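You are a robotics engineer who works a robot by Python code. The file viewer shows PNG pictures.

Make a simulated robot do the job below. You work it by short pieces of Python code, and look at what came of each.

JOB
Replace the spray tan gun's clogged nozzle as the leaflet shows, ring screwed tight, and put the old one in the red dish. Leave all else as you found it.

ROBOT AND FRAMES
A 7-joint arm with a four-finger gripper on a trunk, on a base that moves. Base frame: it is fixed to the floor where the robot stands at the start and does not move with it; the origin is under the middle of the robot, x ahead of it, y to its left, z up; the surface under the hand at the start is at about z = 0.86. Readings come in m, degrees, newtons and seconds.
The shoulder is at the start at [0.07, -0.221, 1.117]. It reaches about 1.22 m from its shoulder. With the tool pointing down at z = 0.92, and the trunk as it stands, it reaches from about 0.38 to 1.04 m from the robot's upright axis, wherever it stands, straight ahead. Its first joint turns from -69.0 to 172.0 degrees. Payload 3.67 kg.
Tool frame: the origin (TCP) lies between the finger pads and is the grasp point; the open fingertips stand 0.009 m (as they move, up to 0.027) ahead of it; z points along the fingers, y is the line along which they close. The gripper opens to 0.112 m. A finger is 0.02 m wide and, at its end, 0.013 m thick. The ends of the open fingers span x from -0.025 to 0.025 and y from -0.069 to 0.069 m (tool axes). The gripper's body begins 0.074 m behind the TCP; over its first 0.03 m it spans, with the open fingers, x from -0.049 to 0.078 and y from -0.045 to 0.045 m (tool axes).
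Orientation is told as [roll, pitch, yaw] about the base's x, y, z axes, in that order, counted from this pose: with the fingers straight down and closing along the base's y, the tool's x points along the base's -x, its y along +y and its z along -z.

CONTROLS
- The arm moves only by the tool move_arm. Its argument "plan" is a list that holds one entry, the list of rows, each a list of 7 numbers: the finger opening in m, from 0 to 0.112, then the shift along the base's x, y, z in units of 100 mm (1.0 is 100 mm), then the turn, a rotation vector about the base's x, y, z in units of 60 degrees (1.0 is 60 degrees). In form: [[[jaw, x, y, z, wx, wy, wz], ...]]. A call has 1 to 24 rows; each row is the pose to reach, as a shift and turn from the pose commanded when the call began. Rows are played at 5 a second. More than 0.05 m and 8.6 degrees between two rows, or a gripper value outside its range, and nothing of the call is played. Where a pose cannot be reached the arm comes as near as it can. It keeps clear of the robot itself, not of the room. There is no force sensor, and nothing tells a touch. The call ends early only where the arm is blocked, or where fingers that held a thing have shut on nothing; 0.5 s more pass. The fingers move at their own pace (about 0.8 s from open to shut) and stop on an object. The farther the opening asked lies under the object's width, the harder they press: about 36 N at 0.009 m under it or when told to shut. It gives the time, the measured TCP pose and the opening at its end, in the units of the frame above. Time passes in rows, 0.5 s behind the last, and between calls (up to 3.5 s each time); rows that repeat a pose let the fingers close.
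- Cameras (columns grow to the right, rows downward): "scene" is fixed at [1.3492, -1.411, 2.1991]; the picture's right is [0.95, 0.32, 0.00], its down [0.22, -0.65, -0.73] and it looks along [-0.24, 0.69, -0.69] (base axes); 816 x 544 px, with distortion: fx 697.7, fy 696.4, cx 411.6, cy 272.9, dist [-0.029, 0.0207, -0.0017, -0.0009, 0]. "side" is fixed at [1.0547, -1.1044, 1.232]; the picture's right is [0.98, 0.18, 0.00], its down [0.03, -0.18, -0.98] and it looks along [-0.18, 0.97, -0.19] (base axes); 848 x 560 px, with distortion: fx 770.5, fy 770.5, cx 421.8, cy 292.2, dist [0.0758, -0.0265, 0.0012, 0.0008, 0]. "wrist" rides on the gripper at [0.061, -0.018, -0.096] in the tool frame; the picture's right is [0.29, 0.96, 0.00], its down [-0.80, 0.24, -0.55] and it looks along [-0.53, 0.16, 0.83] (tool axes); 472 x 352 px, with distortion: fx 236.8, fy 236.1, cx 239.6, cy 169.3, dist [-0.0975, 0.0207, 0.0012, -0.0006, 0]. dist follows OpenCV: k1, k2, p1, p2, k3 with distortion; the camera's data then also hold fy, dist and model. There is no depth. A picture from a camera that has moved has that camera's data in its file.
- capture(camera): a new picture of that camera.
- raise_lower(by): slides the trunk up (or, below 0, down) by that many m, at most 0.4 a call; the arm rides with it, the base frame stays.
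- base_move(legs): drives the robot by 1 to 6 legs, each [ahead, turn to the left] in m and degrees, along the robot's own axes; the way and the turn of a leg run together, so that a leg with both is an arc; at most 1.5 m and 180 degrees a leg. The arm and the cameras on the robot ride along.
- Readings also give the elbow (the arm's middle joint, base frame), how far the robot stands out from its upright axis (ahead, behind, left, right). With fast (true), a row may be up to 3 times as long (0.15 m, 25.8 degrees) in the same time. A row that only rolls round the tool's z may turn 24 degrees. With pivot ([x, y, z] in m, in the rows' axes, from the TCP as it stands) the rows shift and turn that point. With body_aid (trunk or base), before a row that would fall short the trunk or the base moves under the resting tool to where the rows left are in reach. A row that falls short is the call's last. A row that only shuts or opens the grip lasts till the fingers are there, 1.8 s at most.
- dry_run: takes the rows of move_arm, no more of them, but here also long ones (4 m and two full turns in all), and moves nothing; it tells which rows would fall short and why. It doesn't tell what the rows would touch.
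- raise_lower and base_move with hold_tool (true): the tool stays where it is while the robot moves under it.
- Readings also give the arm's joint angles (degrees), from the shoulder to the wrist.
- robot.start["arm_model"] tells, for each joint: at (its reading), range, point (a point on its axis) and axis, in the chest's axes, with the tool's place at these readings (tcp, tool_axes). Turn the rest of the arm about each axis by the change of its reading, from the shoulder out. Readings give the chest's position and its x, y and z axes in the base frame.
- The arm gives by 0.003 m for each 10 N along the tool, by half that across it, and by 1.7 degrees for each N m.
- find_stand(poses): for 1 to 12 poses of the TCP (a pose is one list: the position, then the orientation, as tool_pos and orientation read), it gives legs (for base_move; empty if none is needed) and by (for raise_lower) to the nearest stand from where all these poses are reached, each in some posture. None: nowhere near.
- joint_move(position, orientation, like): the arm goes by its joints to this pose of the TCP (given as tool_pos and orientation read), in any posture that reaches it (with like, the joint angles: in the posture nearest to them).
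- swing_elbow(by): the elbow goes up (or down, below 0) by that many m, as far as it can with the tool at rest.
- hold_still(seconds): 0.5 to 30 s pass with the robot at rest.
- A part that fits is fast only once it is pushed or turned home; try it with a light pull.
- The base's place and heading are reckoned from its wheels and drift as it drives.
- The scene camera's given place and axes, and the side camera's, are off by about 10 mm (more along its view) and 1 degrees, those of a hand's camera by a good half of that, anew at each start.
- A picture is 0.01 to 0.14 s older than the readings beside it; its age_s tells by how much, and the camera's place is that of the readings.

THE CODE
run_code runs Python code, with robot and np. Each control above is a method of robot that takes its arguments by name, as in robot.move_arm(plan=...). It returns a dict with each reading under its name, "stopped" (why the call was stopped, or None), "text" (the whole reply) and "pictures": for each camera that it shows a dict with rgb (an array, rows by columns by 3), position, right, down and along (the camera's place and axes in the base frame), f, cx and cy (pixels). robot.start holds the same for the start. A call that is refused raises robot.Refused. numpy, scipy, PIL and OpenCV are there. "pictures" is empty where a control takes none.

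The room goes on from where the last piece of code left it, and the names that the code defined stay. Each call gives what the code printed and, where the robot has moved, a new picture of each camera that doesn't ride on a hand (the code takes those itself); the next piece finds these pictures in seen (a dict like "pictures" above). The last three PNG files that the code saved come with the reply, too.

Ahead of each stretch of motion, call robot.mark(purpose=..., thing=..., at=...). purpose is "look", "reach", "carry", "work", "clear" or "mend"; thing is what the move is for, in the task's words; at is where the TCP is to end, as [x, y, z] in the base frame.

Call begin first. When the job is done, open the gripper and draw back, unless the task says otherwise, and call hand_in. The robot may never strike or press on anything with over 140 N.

Request:
begin()

```text
The code runs in /workdir/runs/start0.
t: 0.0
tool_pos: [0.6504, -0.3399, 1.2642]
orientation: [0.1, 0.0, 0.0]
opening: 0.1122
joint angles: [169.3, 0.2, -13.2, 100.4, 2.5, -69.2, -13.8]
elbow: [0.2008, -0.2292, 1.6216]
trunk travel left (down, up): [-0.565, 0.275]
robot x, y, heading: [0.0021, 0.0016, -0.2]
stands out: [0.707, 0.28, 0.3, 0.419]
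chest position: [0.0005, 0.0005, 1.118]
chest axes: [[1.0, 0.0, -0.0001], [0.0, 1.0, 0.0003], [0.0001, -0.0003, 1.0]]
at 0 s; pictures: scene, side
```

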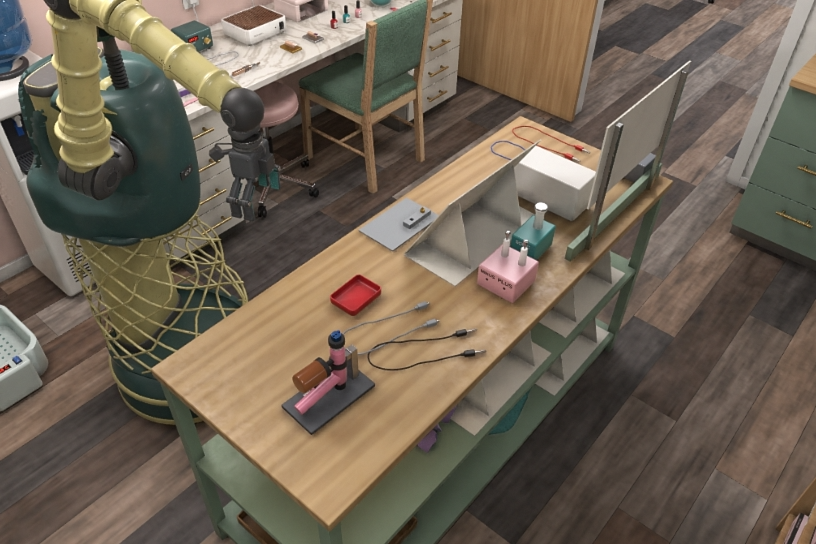

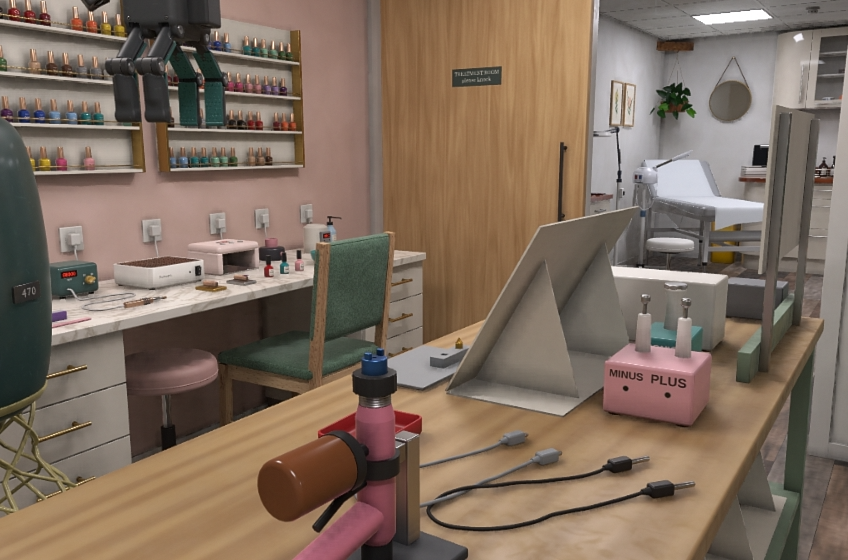

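```python
from PIL import Image
import cv2
print(robot.start.keys())
print(robot.start['arm_model'])
print(robot.start['text'])
r=robot.capture(camera='wrist')
print(r['text'])
p=r['pictures']['wrist']
print({k:v for k,v in p.items() if k!='rgb'})
def save(a,name,box=None,s=1):
    im=Image.fromarray(np.asarray(a).astype(np.uint8))
    if box: im=im.crop(box)
    if s!=1: im=im.resize((int(im.width*s),int(im.height*s)),Image.BICUBIC)
    im.save(name)
save(p['rgb'],'w.png',s=2)
sc=robot.capture(camera='scene')['pictures']['scene']; sd=robot.capture(camera='side')['pictures']['side']
print({k:v for k,v in sc.items() if k!='rgb'})
print({k:v for k,v in sd.items() if k!='rgb'})
save(sc['rgb'],'a.png',(260,170,520,440),4)
save(sd['rgb'],'b.png',(240,320,520,560),4)
```

```text
dict_keys(['stopped', 'text', 't', 'tool_pos', 'orientation', 'opening', 'joint angles', 'elbow', 'trunk travel left (down, up)', 'robot x, y, heading', 'stands out', 'chest position', 'chest axes', 'pictures', 'arm_model'])
{'at': [169.3, 0.16, -13.15, 100.36, 2.45, -69.15, -13.84], 'range': [[-66.0, 170.0], [-23.0, 147.0], [-147.0, 147.0], [2.0, 144.0], [-164.0, 164.0], [-115.0, 115.0], [-172.0, 172.0]], 'point': [[0.0699, -0.1358, 0.0001], [0.0699, -0.2211, 0.0002], [0.0988, -0.2215, 0.1535], [0.2013, -0.2307, 0.5045], [0.3537, -0.2666, 0.4841], [0.65, -0.3396, 0.3683], [0.6501, -0.3396, 0.3133]], 'axis': [[0.0, -1.0, 0.0003], [0.9826, -0.0001, -0.1855], [0.1855, -0.0025, 0.9826], [0.2241, 0.9737, -0.0399], [0.9078, -0.2235, -0.3549], [-0.2391, -0.971, -0.0002], [0.001, -0.0001, -1.0]], 'slides': [False, False, False, False, False, False, False], 'tcp': [0.6502, -0.3396, 0.1468], 'tool_axes': [[-1.0, -0.0002, -0.001], [-0.0002, 1.0, -0.0001], [0.001, -0.0001, -1.0]]}
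t: 0.0
tool_pos: [0.6504, -0.3399, 1.2642]
orientation: [0.1, 0.0, 0.0]
opening: 0.1122
joint angles: [169.3, 0.2, -13.2, 100.4, 2.5, -69.2, -13.8]
elbow: [0.2008, -0.2292, 1.6216]
trunk travel left (down, up): [-0.565, 0.275]
robot x, y, heading: [0.0021, 0.0016, -0.2]
stands out: [0.707, 0.28, 0.3, 0.419]
chest position: [0.0005, 0.0005, 1.118]
chest axes: [[1.0, 0.0, -0.0001], [0.0, 1.0, 0.0003], [0.0001, -0.0003, 1.0]]
taken
{'position': array([ 0.5907, -0.3581,  1.3595]), 'right': array([-0.2876,  0.9577,  0.    ]), 'down': array([0.7975, 0.2395, 0.5537]), 'along': array([ 0.5302,  0.1593, -0.8328]), 'f': 236.8, 'cx': 239.6, 'cy': 169.3, 'fy': 236.1, 'dist': array([-0.0975,  0.0207,  0.0012, -0.0006,  0.    ]), 'model': 'radial', 'age_s': 0.092}
{'position': array([ 1.3492, -1.411 ,  2.1991]), 'right': array([0.9461, 0.3239, 0.    ]), 'down': array([ 0.2225, -0.6498, -0.7268]), 'along': array([-0.2354,  0.6876, -0.6869]), 'f': 697.7, 'cx': 411.6, 'cy': 272.9, 'fy': 696.4, 'dist': array([-0.029 ,  0.0207, -0.0017, -0.0009,  0.    ]), 'model': 'radial', 'age_s': 0.082}
{'position': array([ 1.0547, -1.1044,  1.232 ]), 'right': array([0.9838, 0.1795, 0.    ]), 'down': array([ 0.0334, -0.1832, -0.9825]), 'along': array([-0.1764,  0.9665, -0.1863]), 'f': 770.5, 'cx': 421.8, 'cy': 292.2, 'fy': 770.5, 'dist': array([ 0.0758, -0.0265,  0.0012,  0.0008,  0.    ]), 'model': 'radial', 'age_s': 0.076}
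at 0 s; pictures: w.png, a.png, b.png
```

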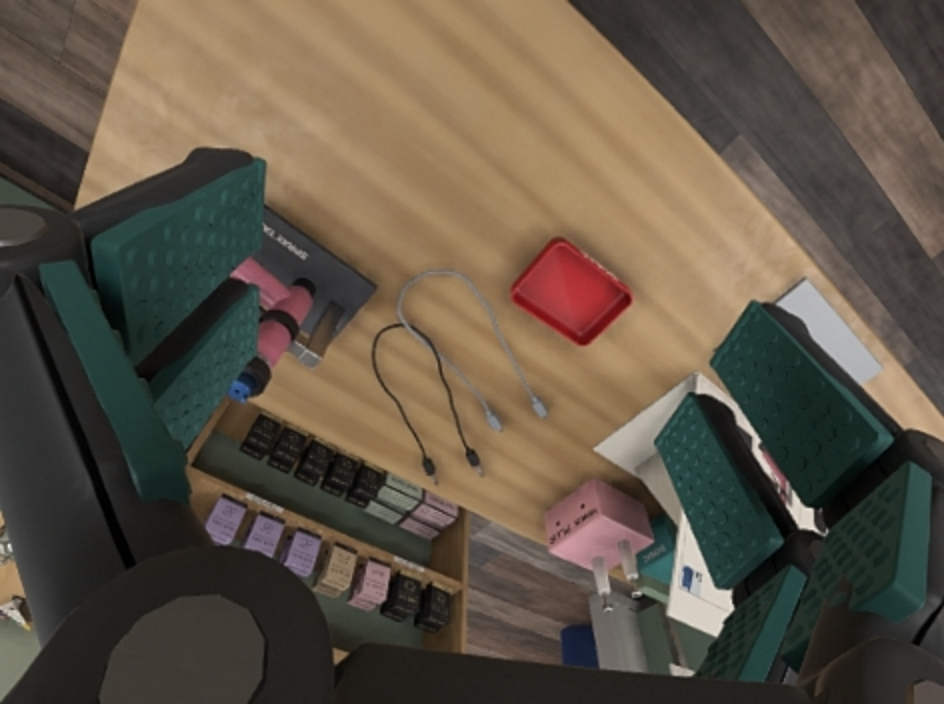

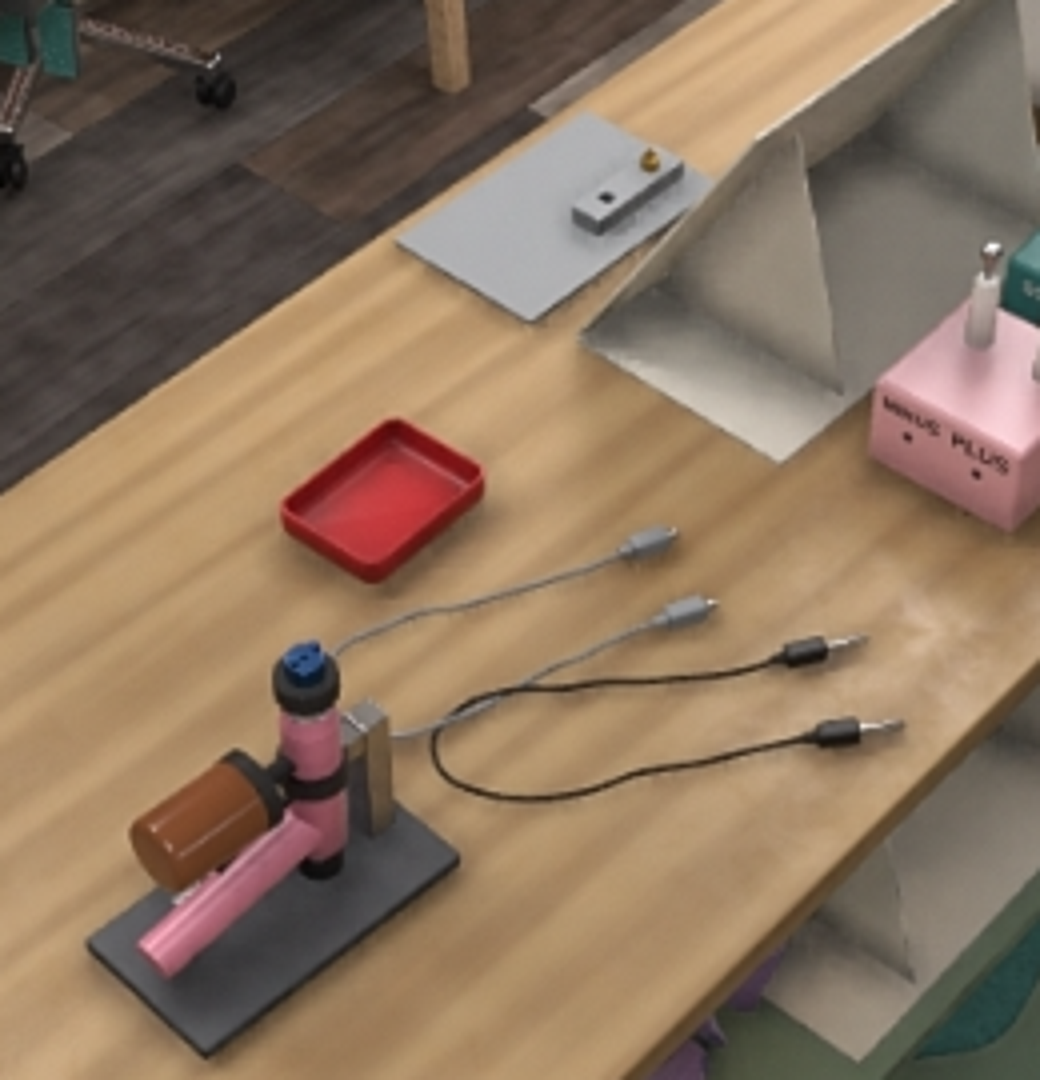

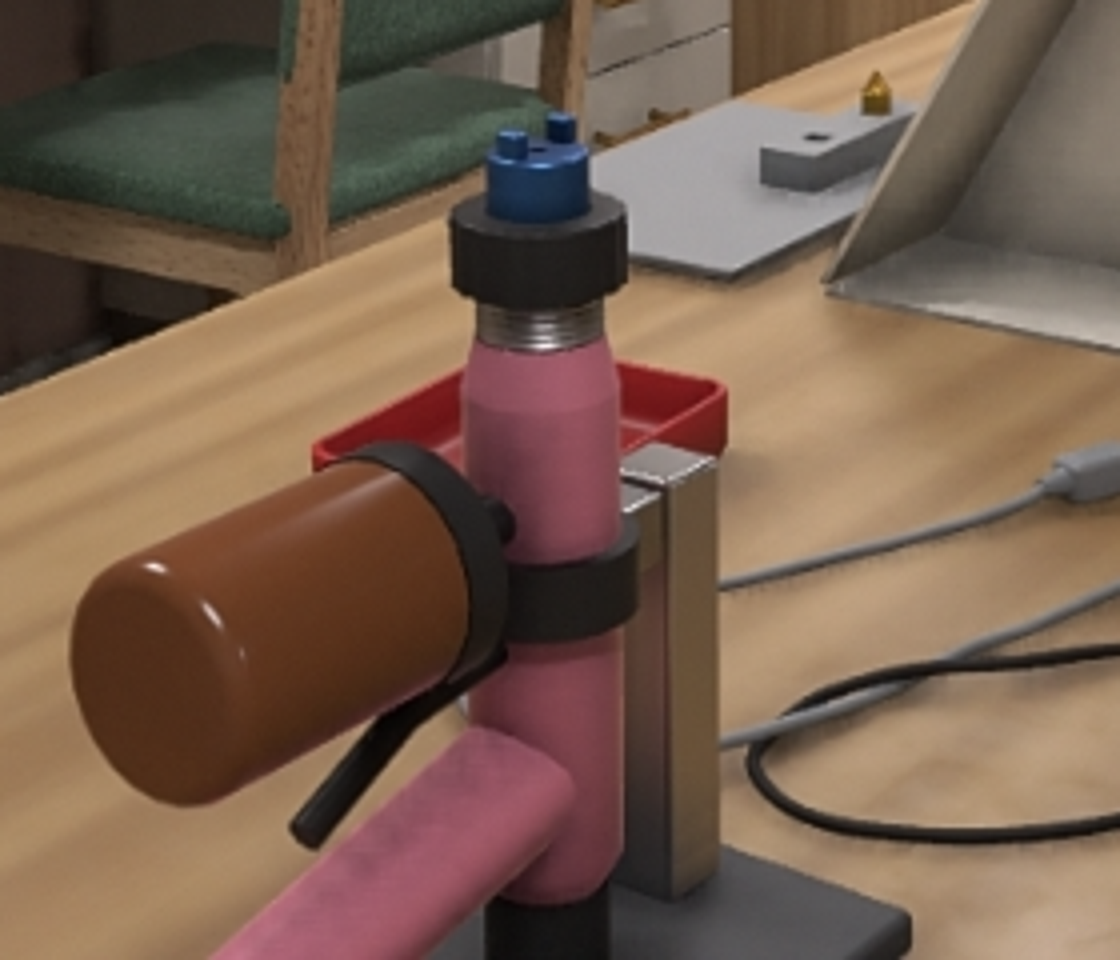

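```python
from scipy.spatial.transform import Rotation as Rot
def Kd(c):
    return np.array([[c['f'],0,c['cx']],[0,c.get('fy',c['f']),c['cy']],[0,0,1.]]), np.array(c.get('dist',np.zeros(5)),float)
def Rc(c): return np.array([c['right'],c['down'],c['along']],float)
def ray(c,uv):
    K,d=Kd(c)
    n=cv2.undistortPointsIter(np.array([[uv]],float),K,d,None,None,(cv2.TERM_CRITERIA_COUNT|cv2.TERM_CRITERIA_EPS,50,1e-9))[0,0]
    v=Rc(c).T@np.array([n[0],n[1],1.]); return np.array(c['position'],float),v/np.linalg.norm(v)
def proj(c,P):
    K,d=Kd(c); P=np.atleast_2d(np.array(P,float))
    Q=(P-np.array(c['position']))@Rc(c).T
    return cv2.projectPoints(Q,np.zeros(3),np.zeros(3),K,d)[0][:,0]
def onz(c,uv,z):
    o,v=ray(c,uv); return o+v*(z-o[2])/v[2]
def tri(obs):
    A=np.zeros((3,3));b=np.zeros(3);rs=[]
    for c,uv in obs:
        o,v=ray(c,uv);M=np.eye(3)-np.outer(v,v);A+=M;b+=M@o;rs.append((o,M))
    P=np.linalg.solve(A,b)
    return P,[round(float(np.linalg.norm(M@(P-o))),4) for o,M in rs]
np.set_printoptions(precision=4,suppress=True)
w0=p; sc0=sc; sd0=sd
A=lambda x,y:(260+x/4-.375,170+y/4-.375)
B=lambda x,y:(240+x/4-.375,320+y/4-.375)
print('cap top',tri([(sc,A(305,657)),(sd,B(537,150))]), tri([(sc,A(305,657)),(sd,B(537,150)),(w0,(119.5,195))]))
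print('new nozzle tip',tri([(sc,A(651,150)),(sd,B(876,70))]))
print('hole',tri([(sc,A(606,197)),(sd,B(817,137))]))
print('mat corner',tri([(sc,A(530,321)),(sd,B(730,277))]))
print('stand corner',tri([(sc,A(582,341)),(sd,B(825,290))]),tri([(sc,A(582,341)),(sd,B(825,290)),(w0,(348,186.5))]))
print('stand back corner',tri([(sc,A(780,461)),(sd,(563,415))]),tri([(sc,A(780,461)),(sd,(563,415)),(w0,(297,224.5))]))
print('leaflet top near',tri([(sc,A(757,137)),(sd,(541,226))]))
print('leaflet top far',tri([(sc,(537,143)),(sd,(638,207))]))
for n,uv in dict(m1=A(397,242),m2=A(587,112),m3=A(714,180),m4=A(530,321),d=A(383,510),t1=(153,369),t2=(329,526),t3=(672,181),t4=(521,116)).items(): print(n,onz(sc,uv,.86))
print('dish',onz(w0,(286,145),.87))
save(sc['rgb'],'a.png',(380,40,720,320),3)
save(sd['rgb'],'b.png',(380,310,500,400),8)
save(w0['rgb'][::-1,::-1],'w.png',(0,0,220,230),4)
```

```text
cap top (array([ 0.8888, -0.5145,  1.0675]), [0.0188, 0.0188]) (array([ 0.8849, -0.4897,  1.0559]), [0.0254, 0.0158, 0.0117])
new nozzle tip (array([0.8719, 0.1366, 0.9246]), [0.0197, 0.0197])
hole (array([0.8522, 0.0954, 0.9061]), [0.0209, 0.0209])
mat corner (array([ 0.8386, -0.0293,  0.8856]), [0.0212, 0.0212])
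stand corner (array([ 0.8776, -0.0367,  0.8848]), [0.0188, 0.0188]) (array([0.8681, 0.0117, 0.8652]), [0.0263, 0.0202, 0.0161])
stand back corner (array([ 1.0452, -0.12  ,  0.8929]), [0.0193, 0.0193]) (array([ 1.0399, -0.0604,  0.8647]), [0.0282, 0.0237, 0.0168])
leaflet top near (array([ 1.0101, -0.0872,  1.1351]), [0.0179, 0.0179])
leaflet top far (array([1.1611, 0.2498, 1.1361]), [0.0175, 0.0175])
m1 [0.6809 0.0548 0.86  ]
m2 [0.7625 0.2518 0.86  ]
m3 [0.8829 0.2023 0.86  ]
m4 [0.8055 0.0032 0.86  ]
d [ 0.7778 -0.2098  0.86  ]
t1 [ 0.4034 -0.6003  0.86  ]
t2 [ 0.9745 -0.8323  0.86  ]
t3 [1.5531 0.6177 0.86  ]
t4 [0.9986 0.8551 0.86  ]
dish [ 0.8057 -0.1804  0.87  ]
at 0 s; pictures: a.png, b.png, w.png
```

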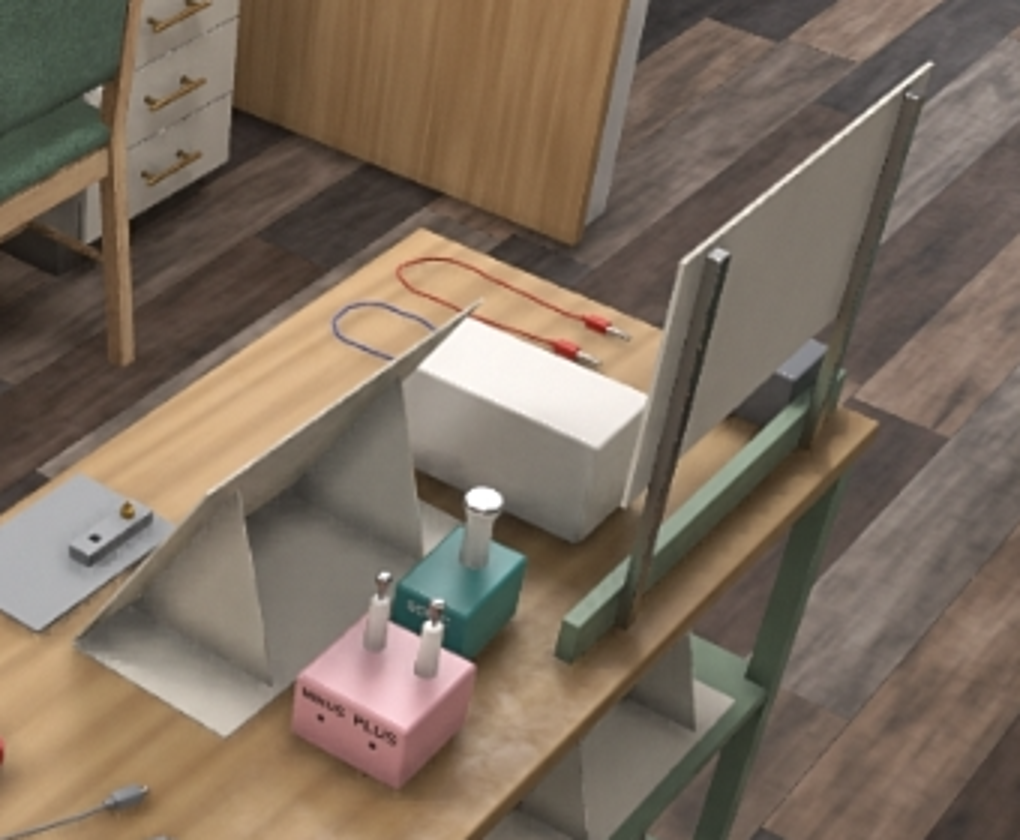

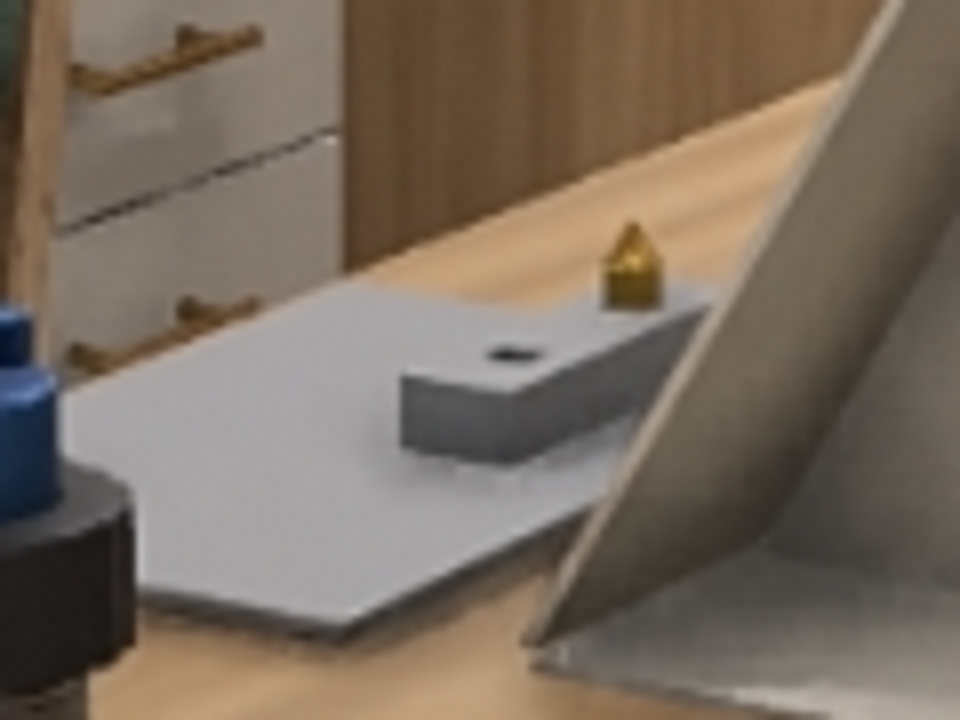

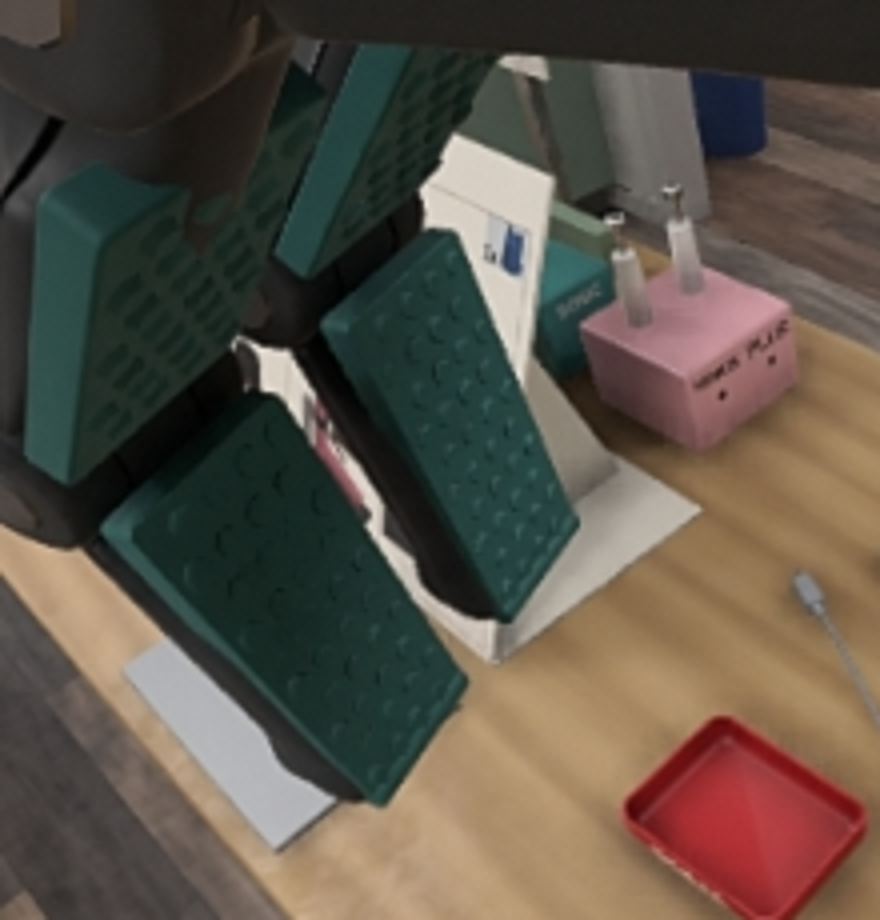

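```python
R0=np.diag([-1.,1,-1])
def RR(o): return Rot.from_euler('xyz',o,degrees=True).as_matrix()@R0
def OO(R): return Rot.from_matrix(R@R0.T).as_euler('xyz',degrees=True)
st=robot.start
Rt=RR(st['orientation']); 
CAMp=Rt.T@(w0['position']-np.array(st['tool_pos'])); CAMR=Rc(w0)@Rt
print(CAMp,CAMR)
def vcam(pos,R):
    c=dict(w0); M=CAMR@R.T
    c.update(position=np.array(pos)+R@CAMp,right=M[0],down=M[1],along=M[2]); return c
leaf=np.array([[.868,.012,.865],[1.015,.36,.865],[1.15,.305,1.115],[1.003,-.04,1.115]])
mat=np.array([[.69,.075,.86],[.77,.27,.86],[.89,.22,.86],[.815,.025,.86]])
def preview(pos,o,polys,pts=[]):
    c=vcam(pos,RR(o)); im=w0['rgb'].copy()
    for P in polys: cv2.polylines(im,[proj(c,P).astype(np.int32)],True,(255,255,0),1)
    for P in pts: cv2.circle(im,tuple(proj(c,P)[0].astype(int).tolist()),3,(255,0,255),-1)
    return im
ims=[]
for pos,o in [((.76,.17,1.13),(0,-15,-35)),((.78,.2,1.12),(0,-28,-35)),((.76,.15,1.15),(8,-28,-25)),((.78,.2,1.12),(10,-32,-35))]:
    ims.append(preview(pos,o,[leaf,mat],[(.86,.18,.9)]))
save(np.vstack([np.hstack(ims[:2]),np.hstack(ims[2:])]),'a.png')
```

```text
[ 0.0597 -0.018  -0.0953] [[ 0.2876  0.9577  0.0017]
 [-0.7975  0.2405 -0.5533]
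 [-0.5302  0.1578  0.8331]]
at 0 s; pictures: a.png
```

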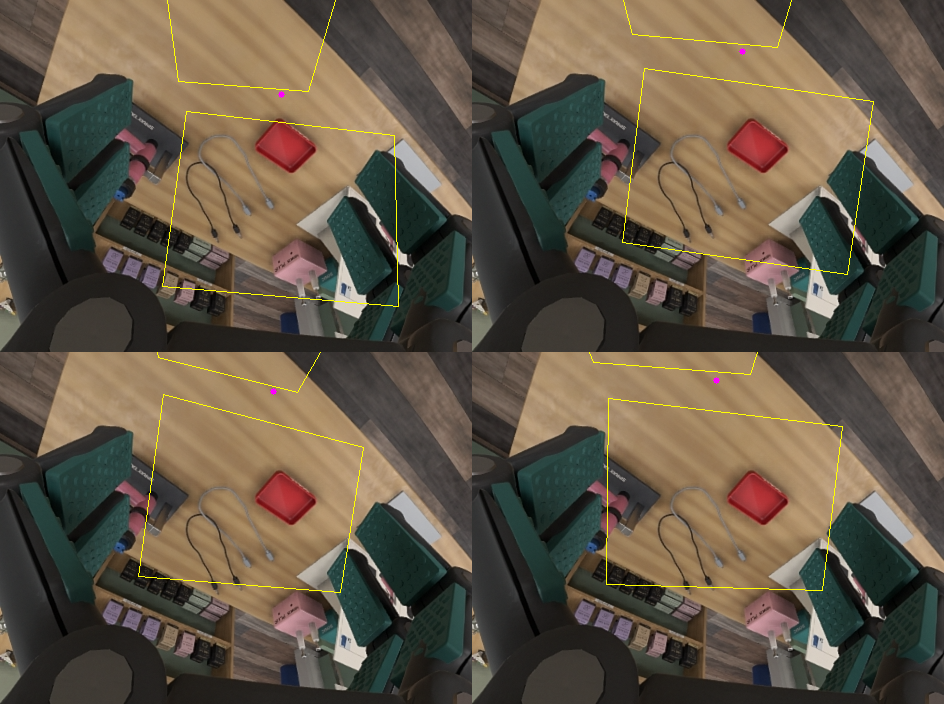

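```python
from scipy.spatial.transform import Slerp
cmd=dict(p=np.array([0.6503,-0.3398,1.2645]),R=RR([0,0,0]),j=0.112)
log=[]
def rows_of(poses):
    out=[]
    for j,p_,R in poses:
        rv=Rot.from_matrix(R@cmd['R'].T).as_rotvec(degrees=True)
        out.append([float(j)]+((np.array(p_)-cmd['p'])*10).tolist()+(rv/60).tolist())
    return out
def path(wps,v=0.04,w=7.0,start=None,ease=True,smooth=0.0):
    # wps: list of (jaw,pos,R); returns evenly timed poses through them
    pts=[start or (cmd['j'],cmd['p'],cmd['R'])]+[(j,np.array(p_,float),R) for j,p_,R in wps]
    T=[0]
    for a,b in zip(pts[:-1],pts[1:]):
        d=np.linalg.norm(b[1]-a[1]); an=np.degrees(Rot.from_matrix(b[2]@a[2].T).magnitude())
        T.append(T[-1]+max(d/v,an/w,1e-3))
    T=np.array(T); tot=T[-1]
    if ease:
        n=int(np.ceil(tot+1.0)); wt=np.ones(n)
        if n>2: wt[0]=wt[-1]=.5
    else:
        n=max(1,int(np.ceil(tot-1e-6))); wt=np.ones(n)
    s=np.clip(np.cumsum(wt)/wt.sum()*tot,0,tot)
    sl=Slerp(T,Rot.from_matrix([q[2] for q in pts]))
    P=np.array([q[1] for q in pts]); J=[q[0] for q in pts]
    f=lambda t:np.array([np.interp(t,T,P[:,k]) for k in range(3)])
    out=[]
    for t in s:
        h=min(smooth,t,tot-t)
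        pp=np.mean([f(u) for u in np.linspace(t-h,t+h,9)],axis=0)
        out.append((float(np.interp(t,T,J)),pp,sl(t).as_matrix()))
    return out
def brief(r):
    print('t',r['t'],'pos',r['tool_pos'],'ori',r['orientation'],'open',r['opening'],'J',r['joint angles'],'stopped',r['stopped'],'| cmd',cmd['p'],OO(cmd['R']).round(1))
def play(poses,**kw):
    global last
    for i in range(0,len(poses),24):
        ch=poses[i:i+24]
        r=robot.move_arm(plan=[rows_of(ch)],**kw); last=r
        cmd.update(j=ch[-1][0],p=np.array(ch[-1][1],float),R=ch[-1][2])
        log.append((dict(cmd),{k:v for k,v in r.items() if k!='pictures'}))
        brief(r)
        if r['stopped']:
            print(r['text']); raise RuntimeError('stopped')
    return r
def dry(poses):
    print(robot.dry_run(plan=[rows_of(poses)])['text'])
shots={}
def snap(name):
    d={}
    for c in ('wrist','side','scene'):
        d[c]=robot.capture(camera=c)['pictures'][c]
    d['cmd']=dict(cmd); d['read']={k:v for k,v in last.items() if k!='pictures'}
    shots[name]=d; return d
last=robot.start
shots['s0']=dict(wrist=w0,side=sd0,scene=sc0,cmd=dict(cmd),read={k:v for k,v in last.items() if k!='pictures'})
look=path([(0.112,(.79,.19,1.115),RR([8,-30,-33]))])
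print(len(look)); dry(look)
for yaw in (-120,-60,0,60,120):
    print(yaw); dry([(0.112,(.885,-.48,1.04),RR([0,0,yaw]))])
dry([(0.112,(.86,.19,.89),RR([0,0,-22]))])
```

```text
16
would fall short: row 15 (row 15: the arm would meet the robot's body; short by 0.008 m and 1.0 degrees; another posture of the arm reaches the last pose; with body_aid the robot looks for a place from which the rows are in reach)
-120
every row is in reach
-60
every row is in reach
0
every row is in reach
60
every row is in reach
120
every row is in reach
every row is in reach
at 0 s; pictures: scene, side
```

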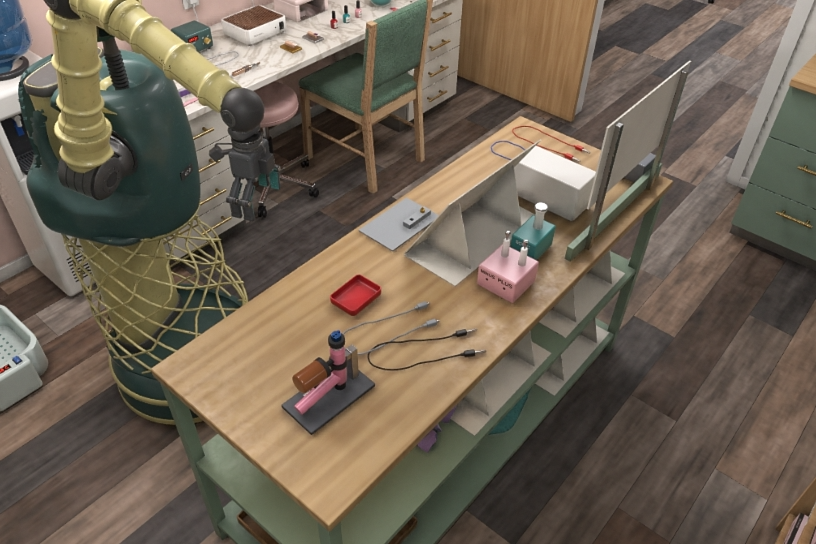

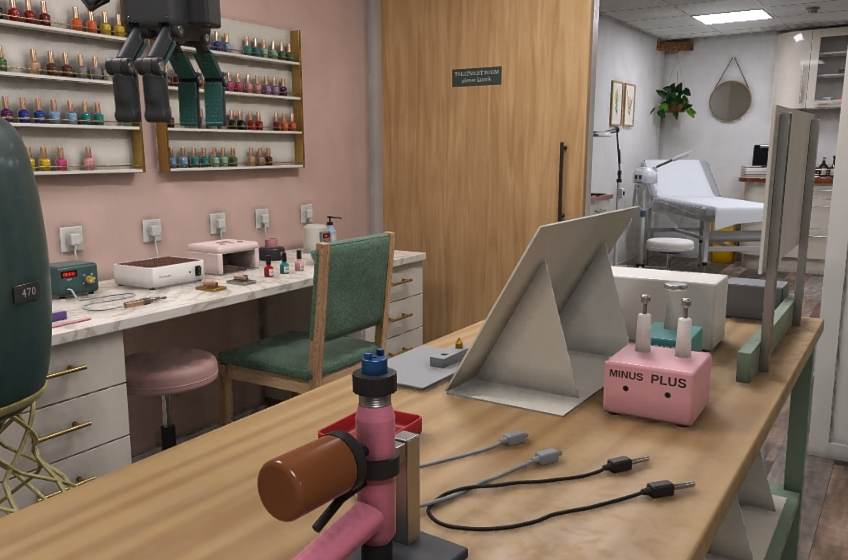

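```python
ims=[]
for pos,o in [((.80,.15,1.11),(8,-25,-25)),((.80,.14,1.10),(8,-28,-22)),((.81,.17,1.11),(8,-24,-30)),((.79,.12,1.10),(10,-25,-18))]:
    ims.append(preview(pos,o,[leaf,mat],[(.86,.18,.9)]))
    dry(path([(0.112,pos,RR(o))]))
save(np.vstack([np.hstack(ims[:2]),np.hstack(ims[2:])]),'a.png')
```

```text
every row is in reach
would fall short: row 14 (row 14: the arm would meet the robot's body; short by 0.017 m and 1.0 degrees; another posture of the arm reaches the last pose; with body_aid the robot looks for a place from which the rows are in reach)
every row is in reach
every row is in reach
at 0 s; pictures: scene, side, a.png
```

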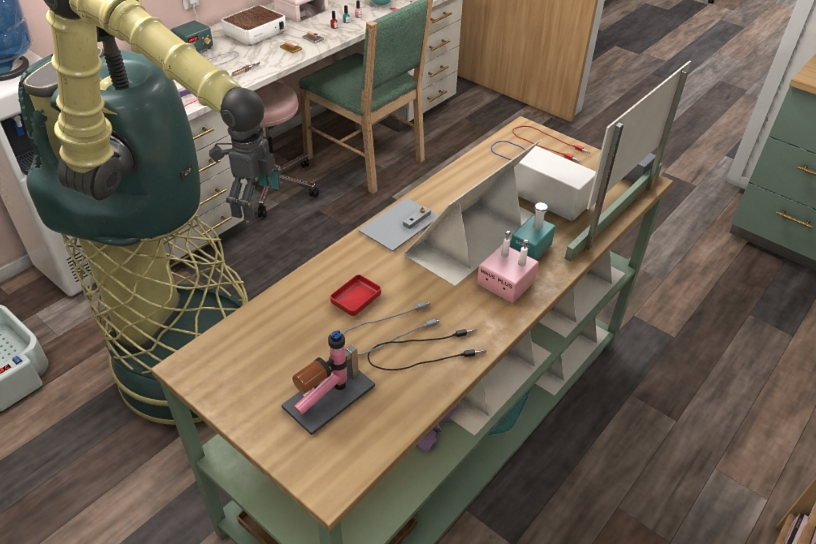

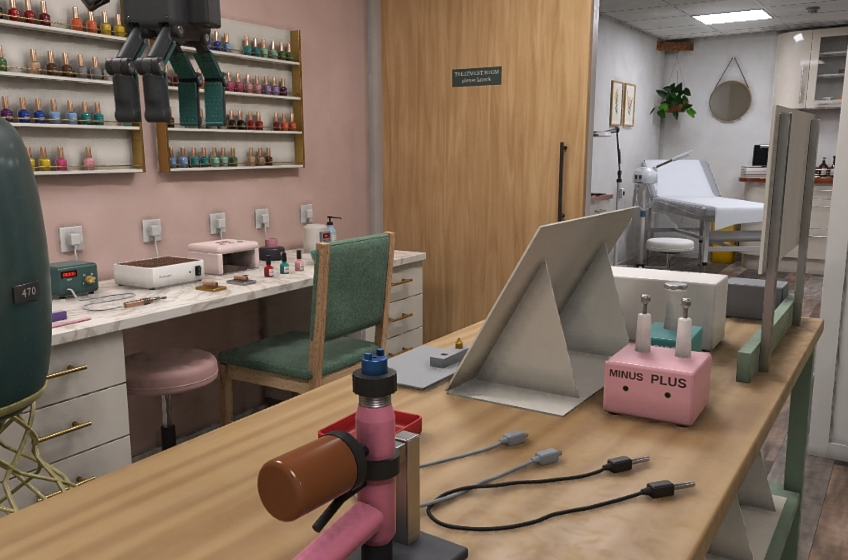

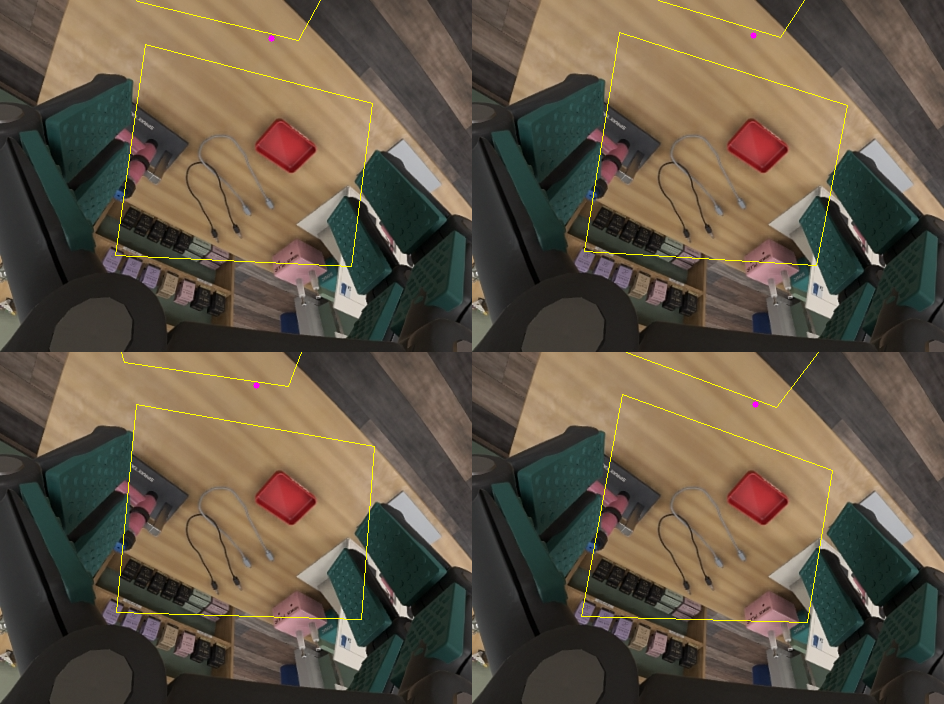

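```python
tgt=(.80,.155,1.115)
look=path([(0.112,tgt,RR([7,-25,-27]))])
t=robot.dry_run(plan=[rows_of(look)])['text']; print(t)
if 'every row' in t:
    robot.mark(purpose='look',thing='leaflet',at=list(tgt))
    play(look)
    d=snap('leaf')
    save(d['wrist']['rgb'][::-1,::-1],'w.png',s=3)
```

```text
every row is in reach
t 3.5 pos [0.8001, 0.1539, 1.1131] ori [6.9, -24.9, -26.9] open 0.1122 J [148.7, -13.9, 30.8, 87.5, -33.3, -44.2, 78.9] stopped None | cmd [0.8   0.155 1.115] [  7. -25. -27.]
at 4 s; pictures: scene, side, w.png
```

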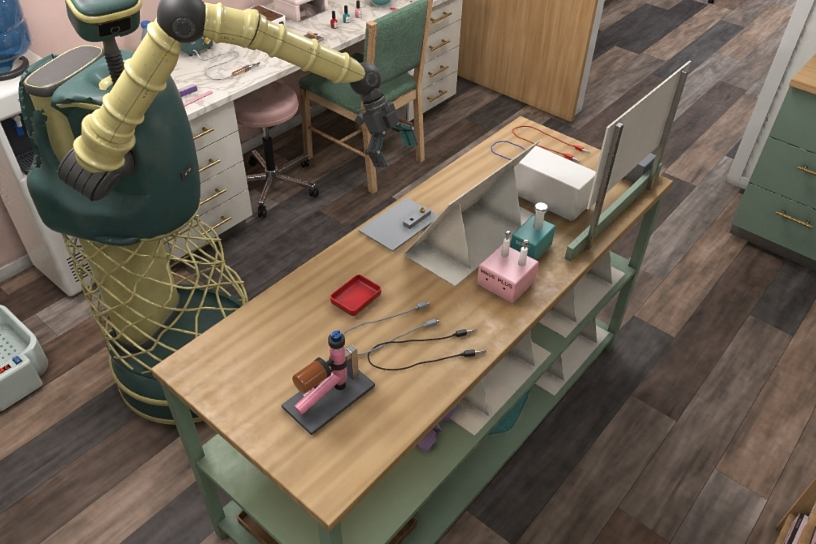

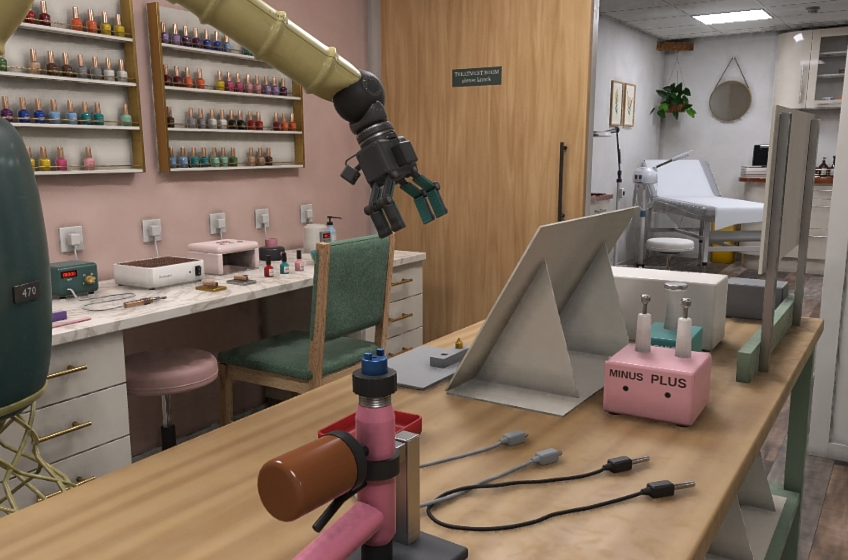

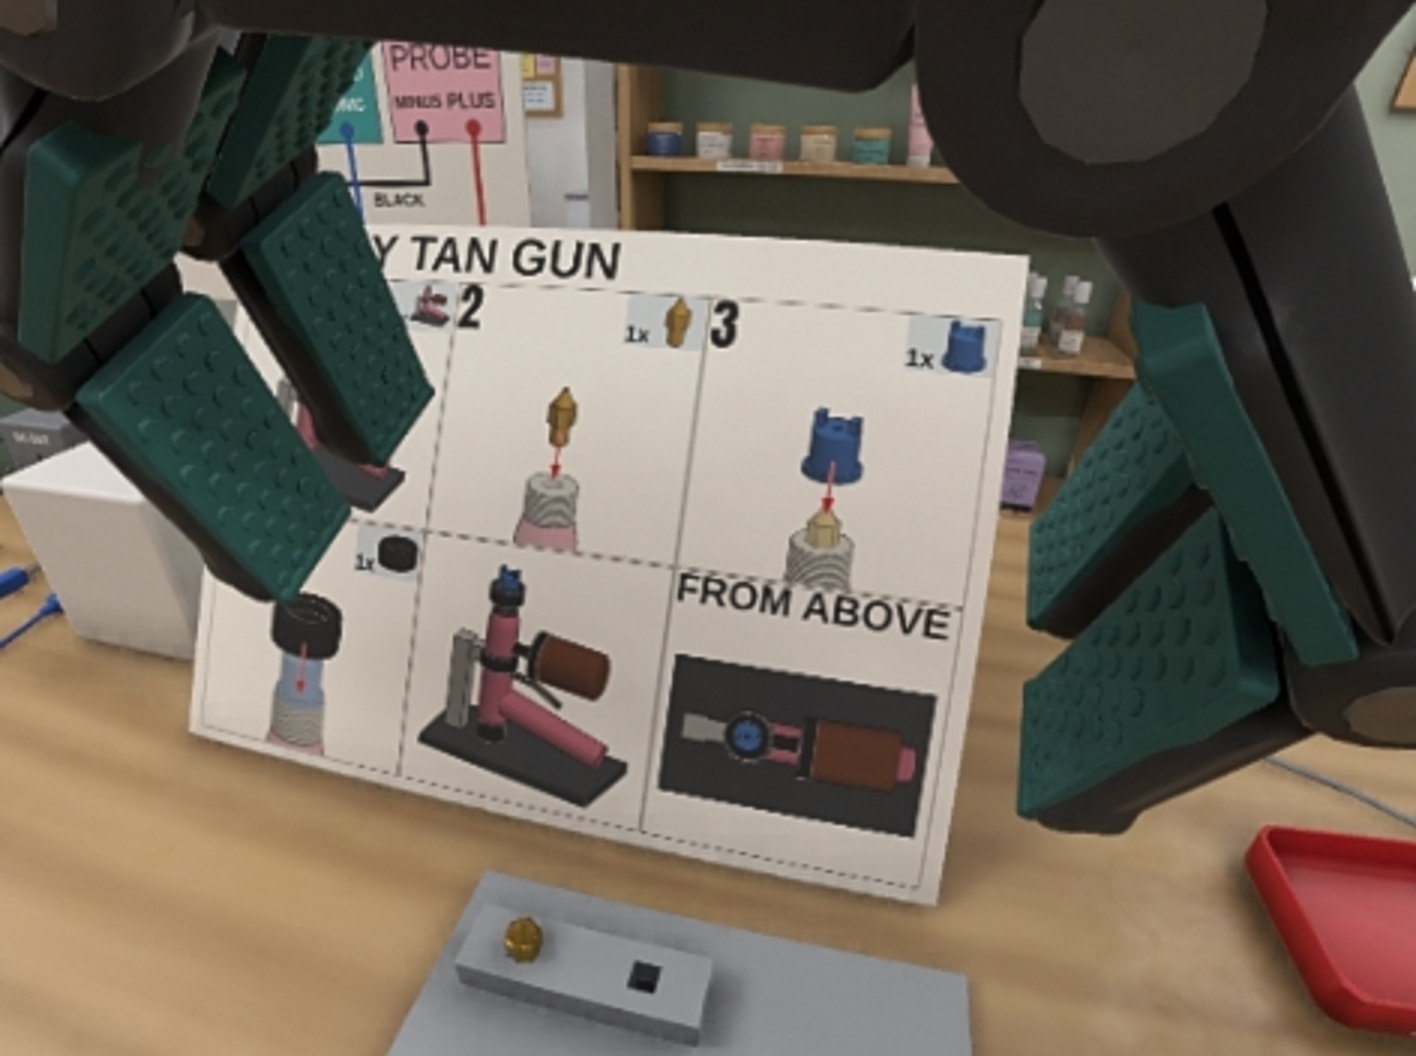

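```python
im=shots['leaf']['wrist']['rgb'][::-1,::-1]
ims=[robot.capture(camera='wrist')['pictures']['wrist']['rgb'].astype(float) for _ in range(4)]
print([np.abs(i-ims[0]).mean() for i in ims])
im=np.mean(ims,axis=0)[::-1,::-1]
save(im,'a.png',(215,210,320,285),11)
save(im,'b.png',(80,175,215,275),9)
save(im,'c.png',(160,90,340,200),7)
```

```text
[np.float64(0.0), np.float64(9.96320460965588), np.float64(5.04245915190036), np.float64(8.309227738186955)]
at 4 s; pictures: a.png, b.png, c.png
```

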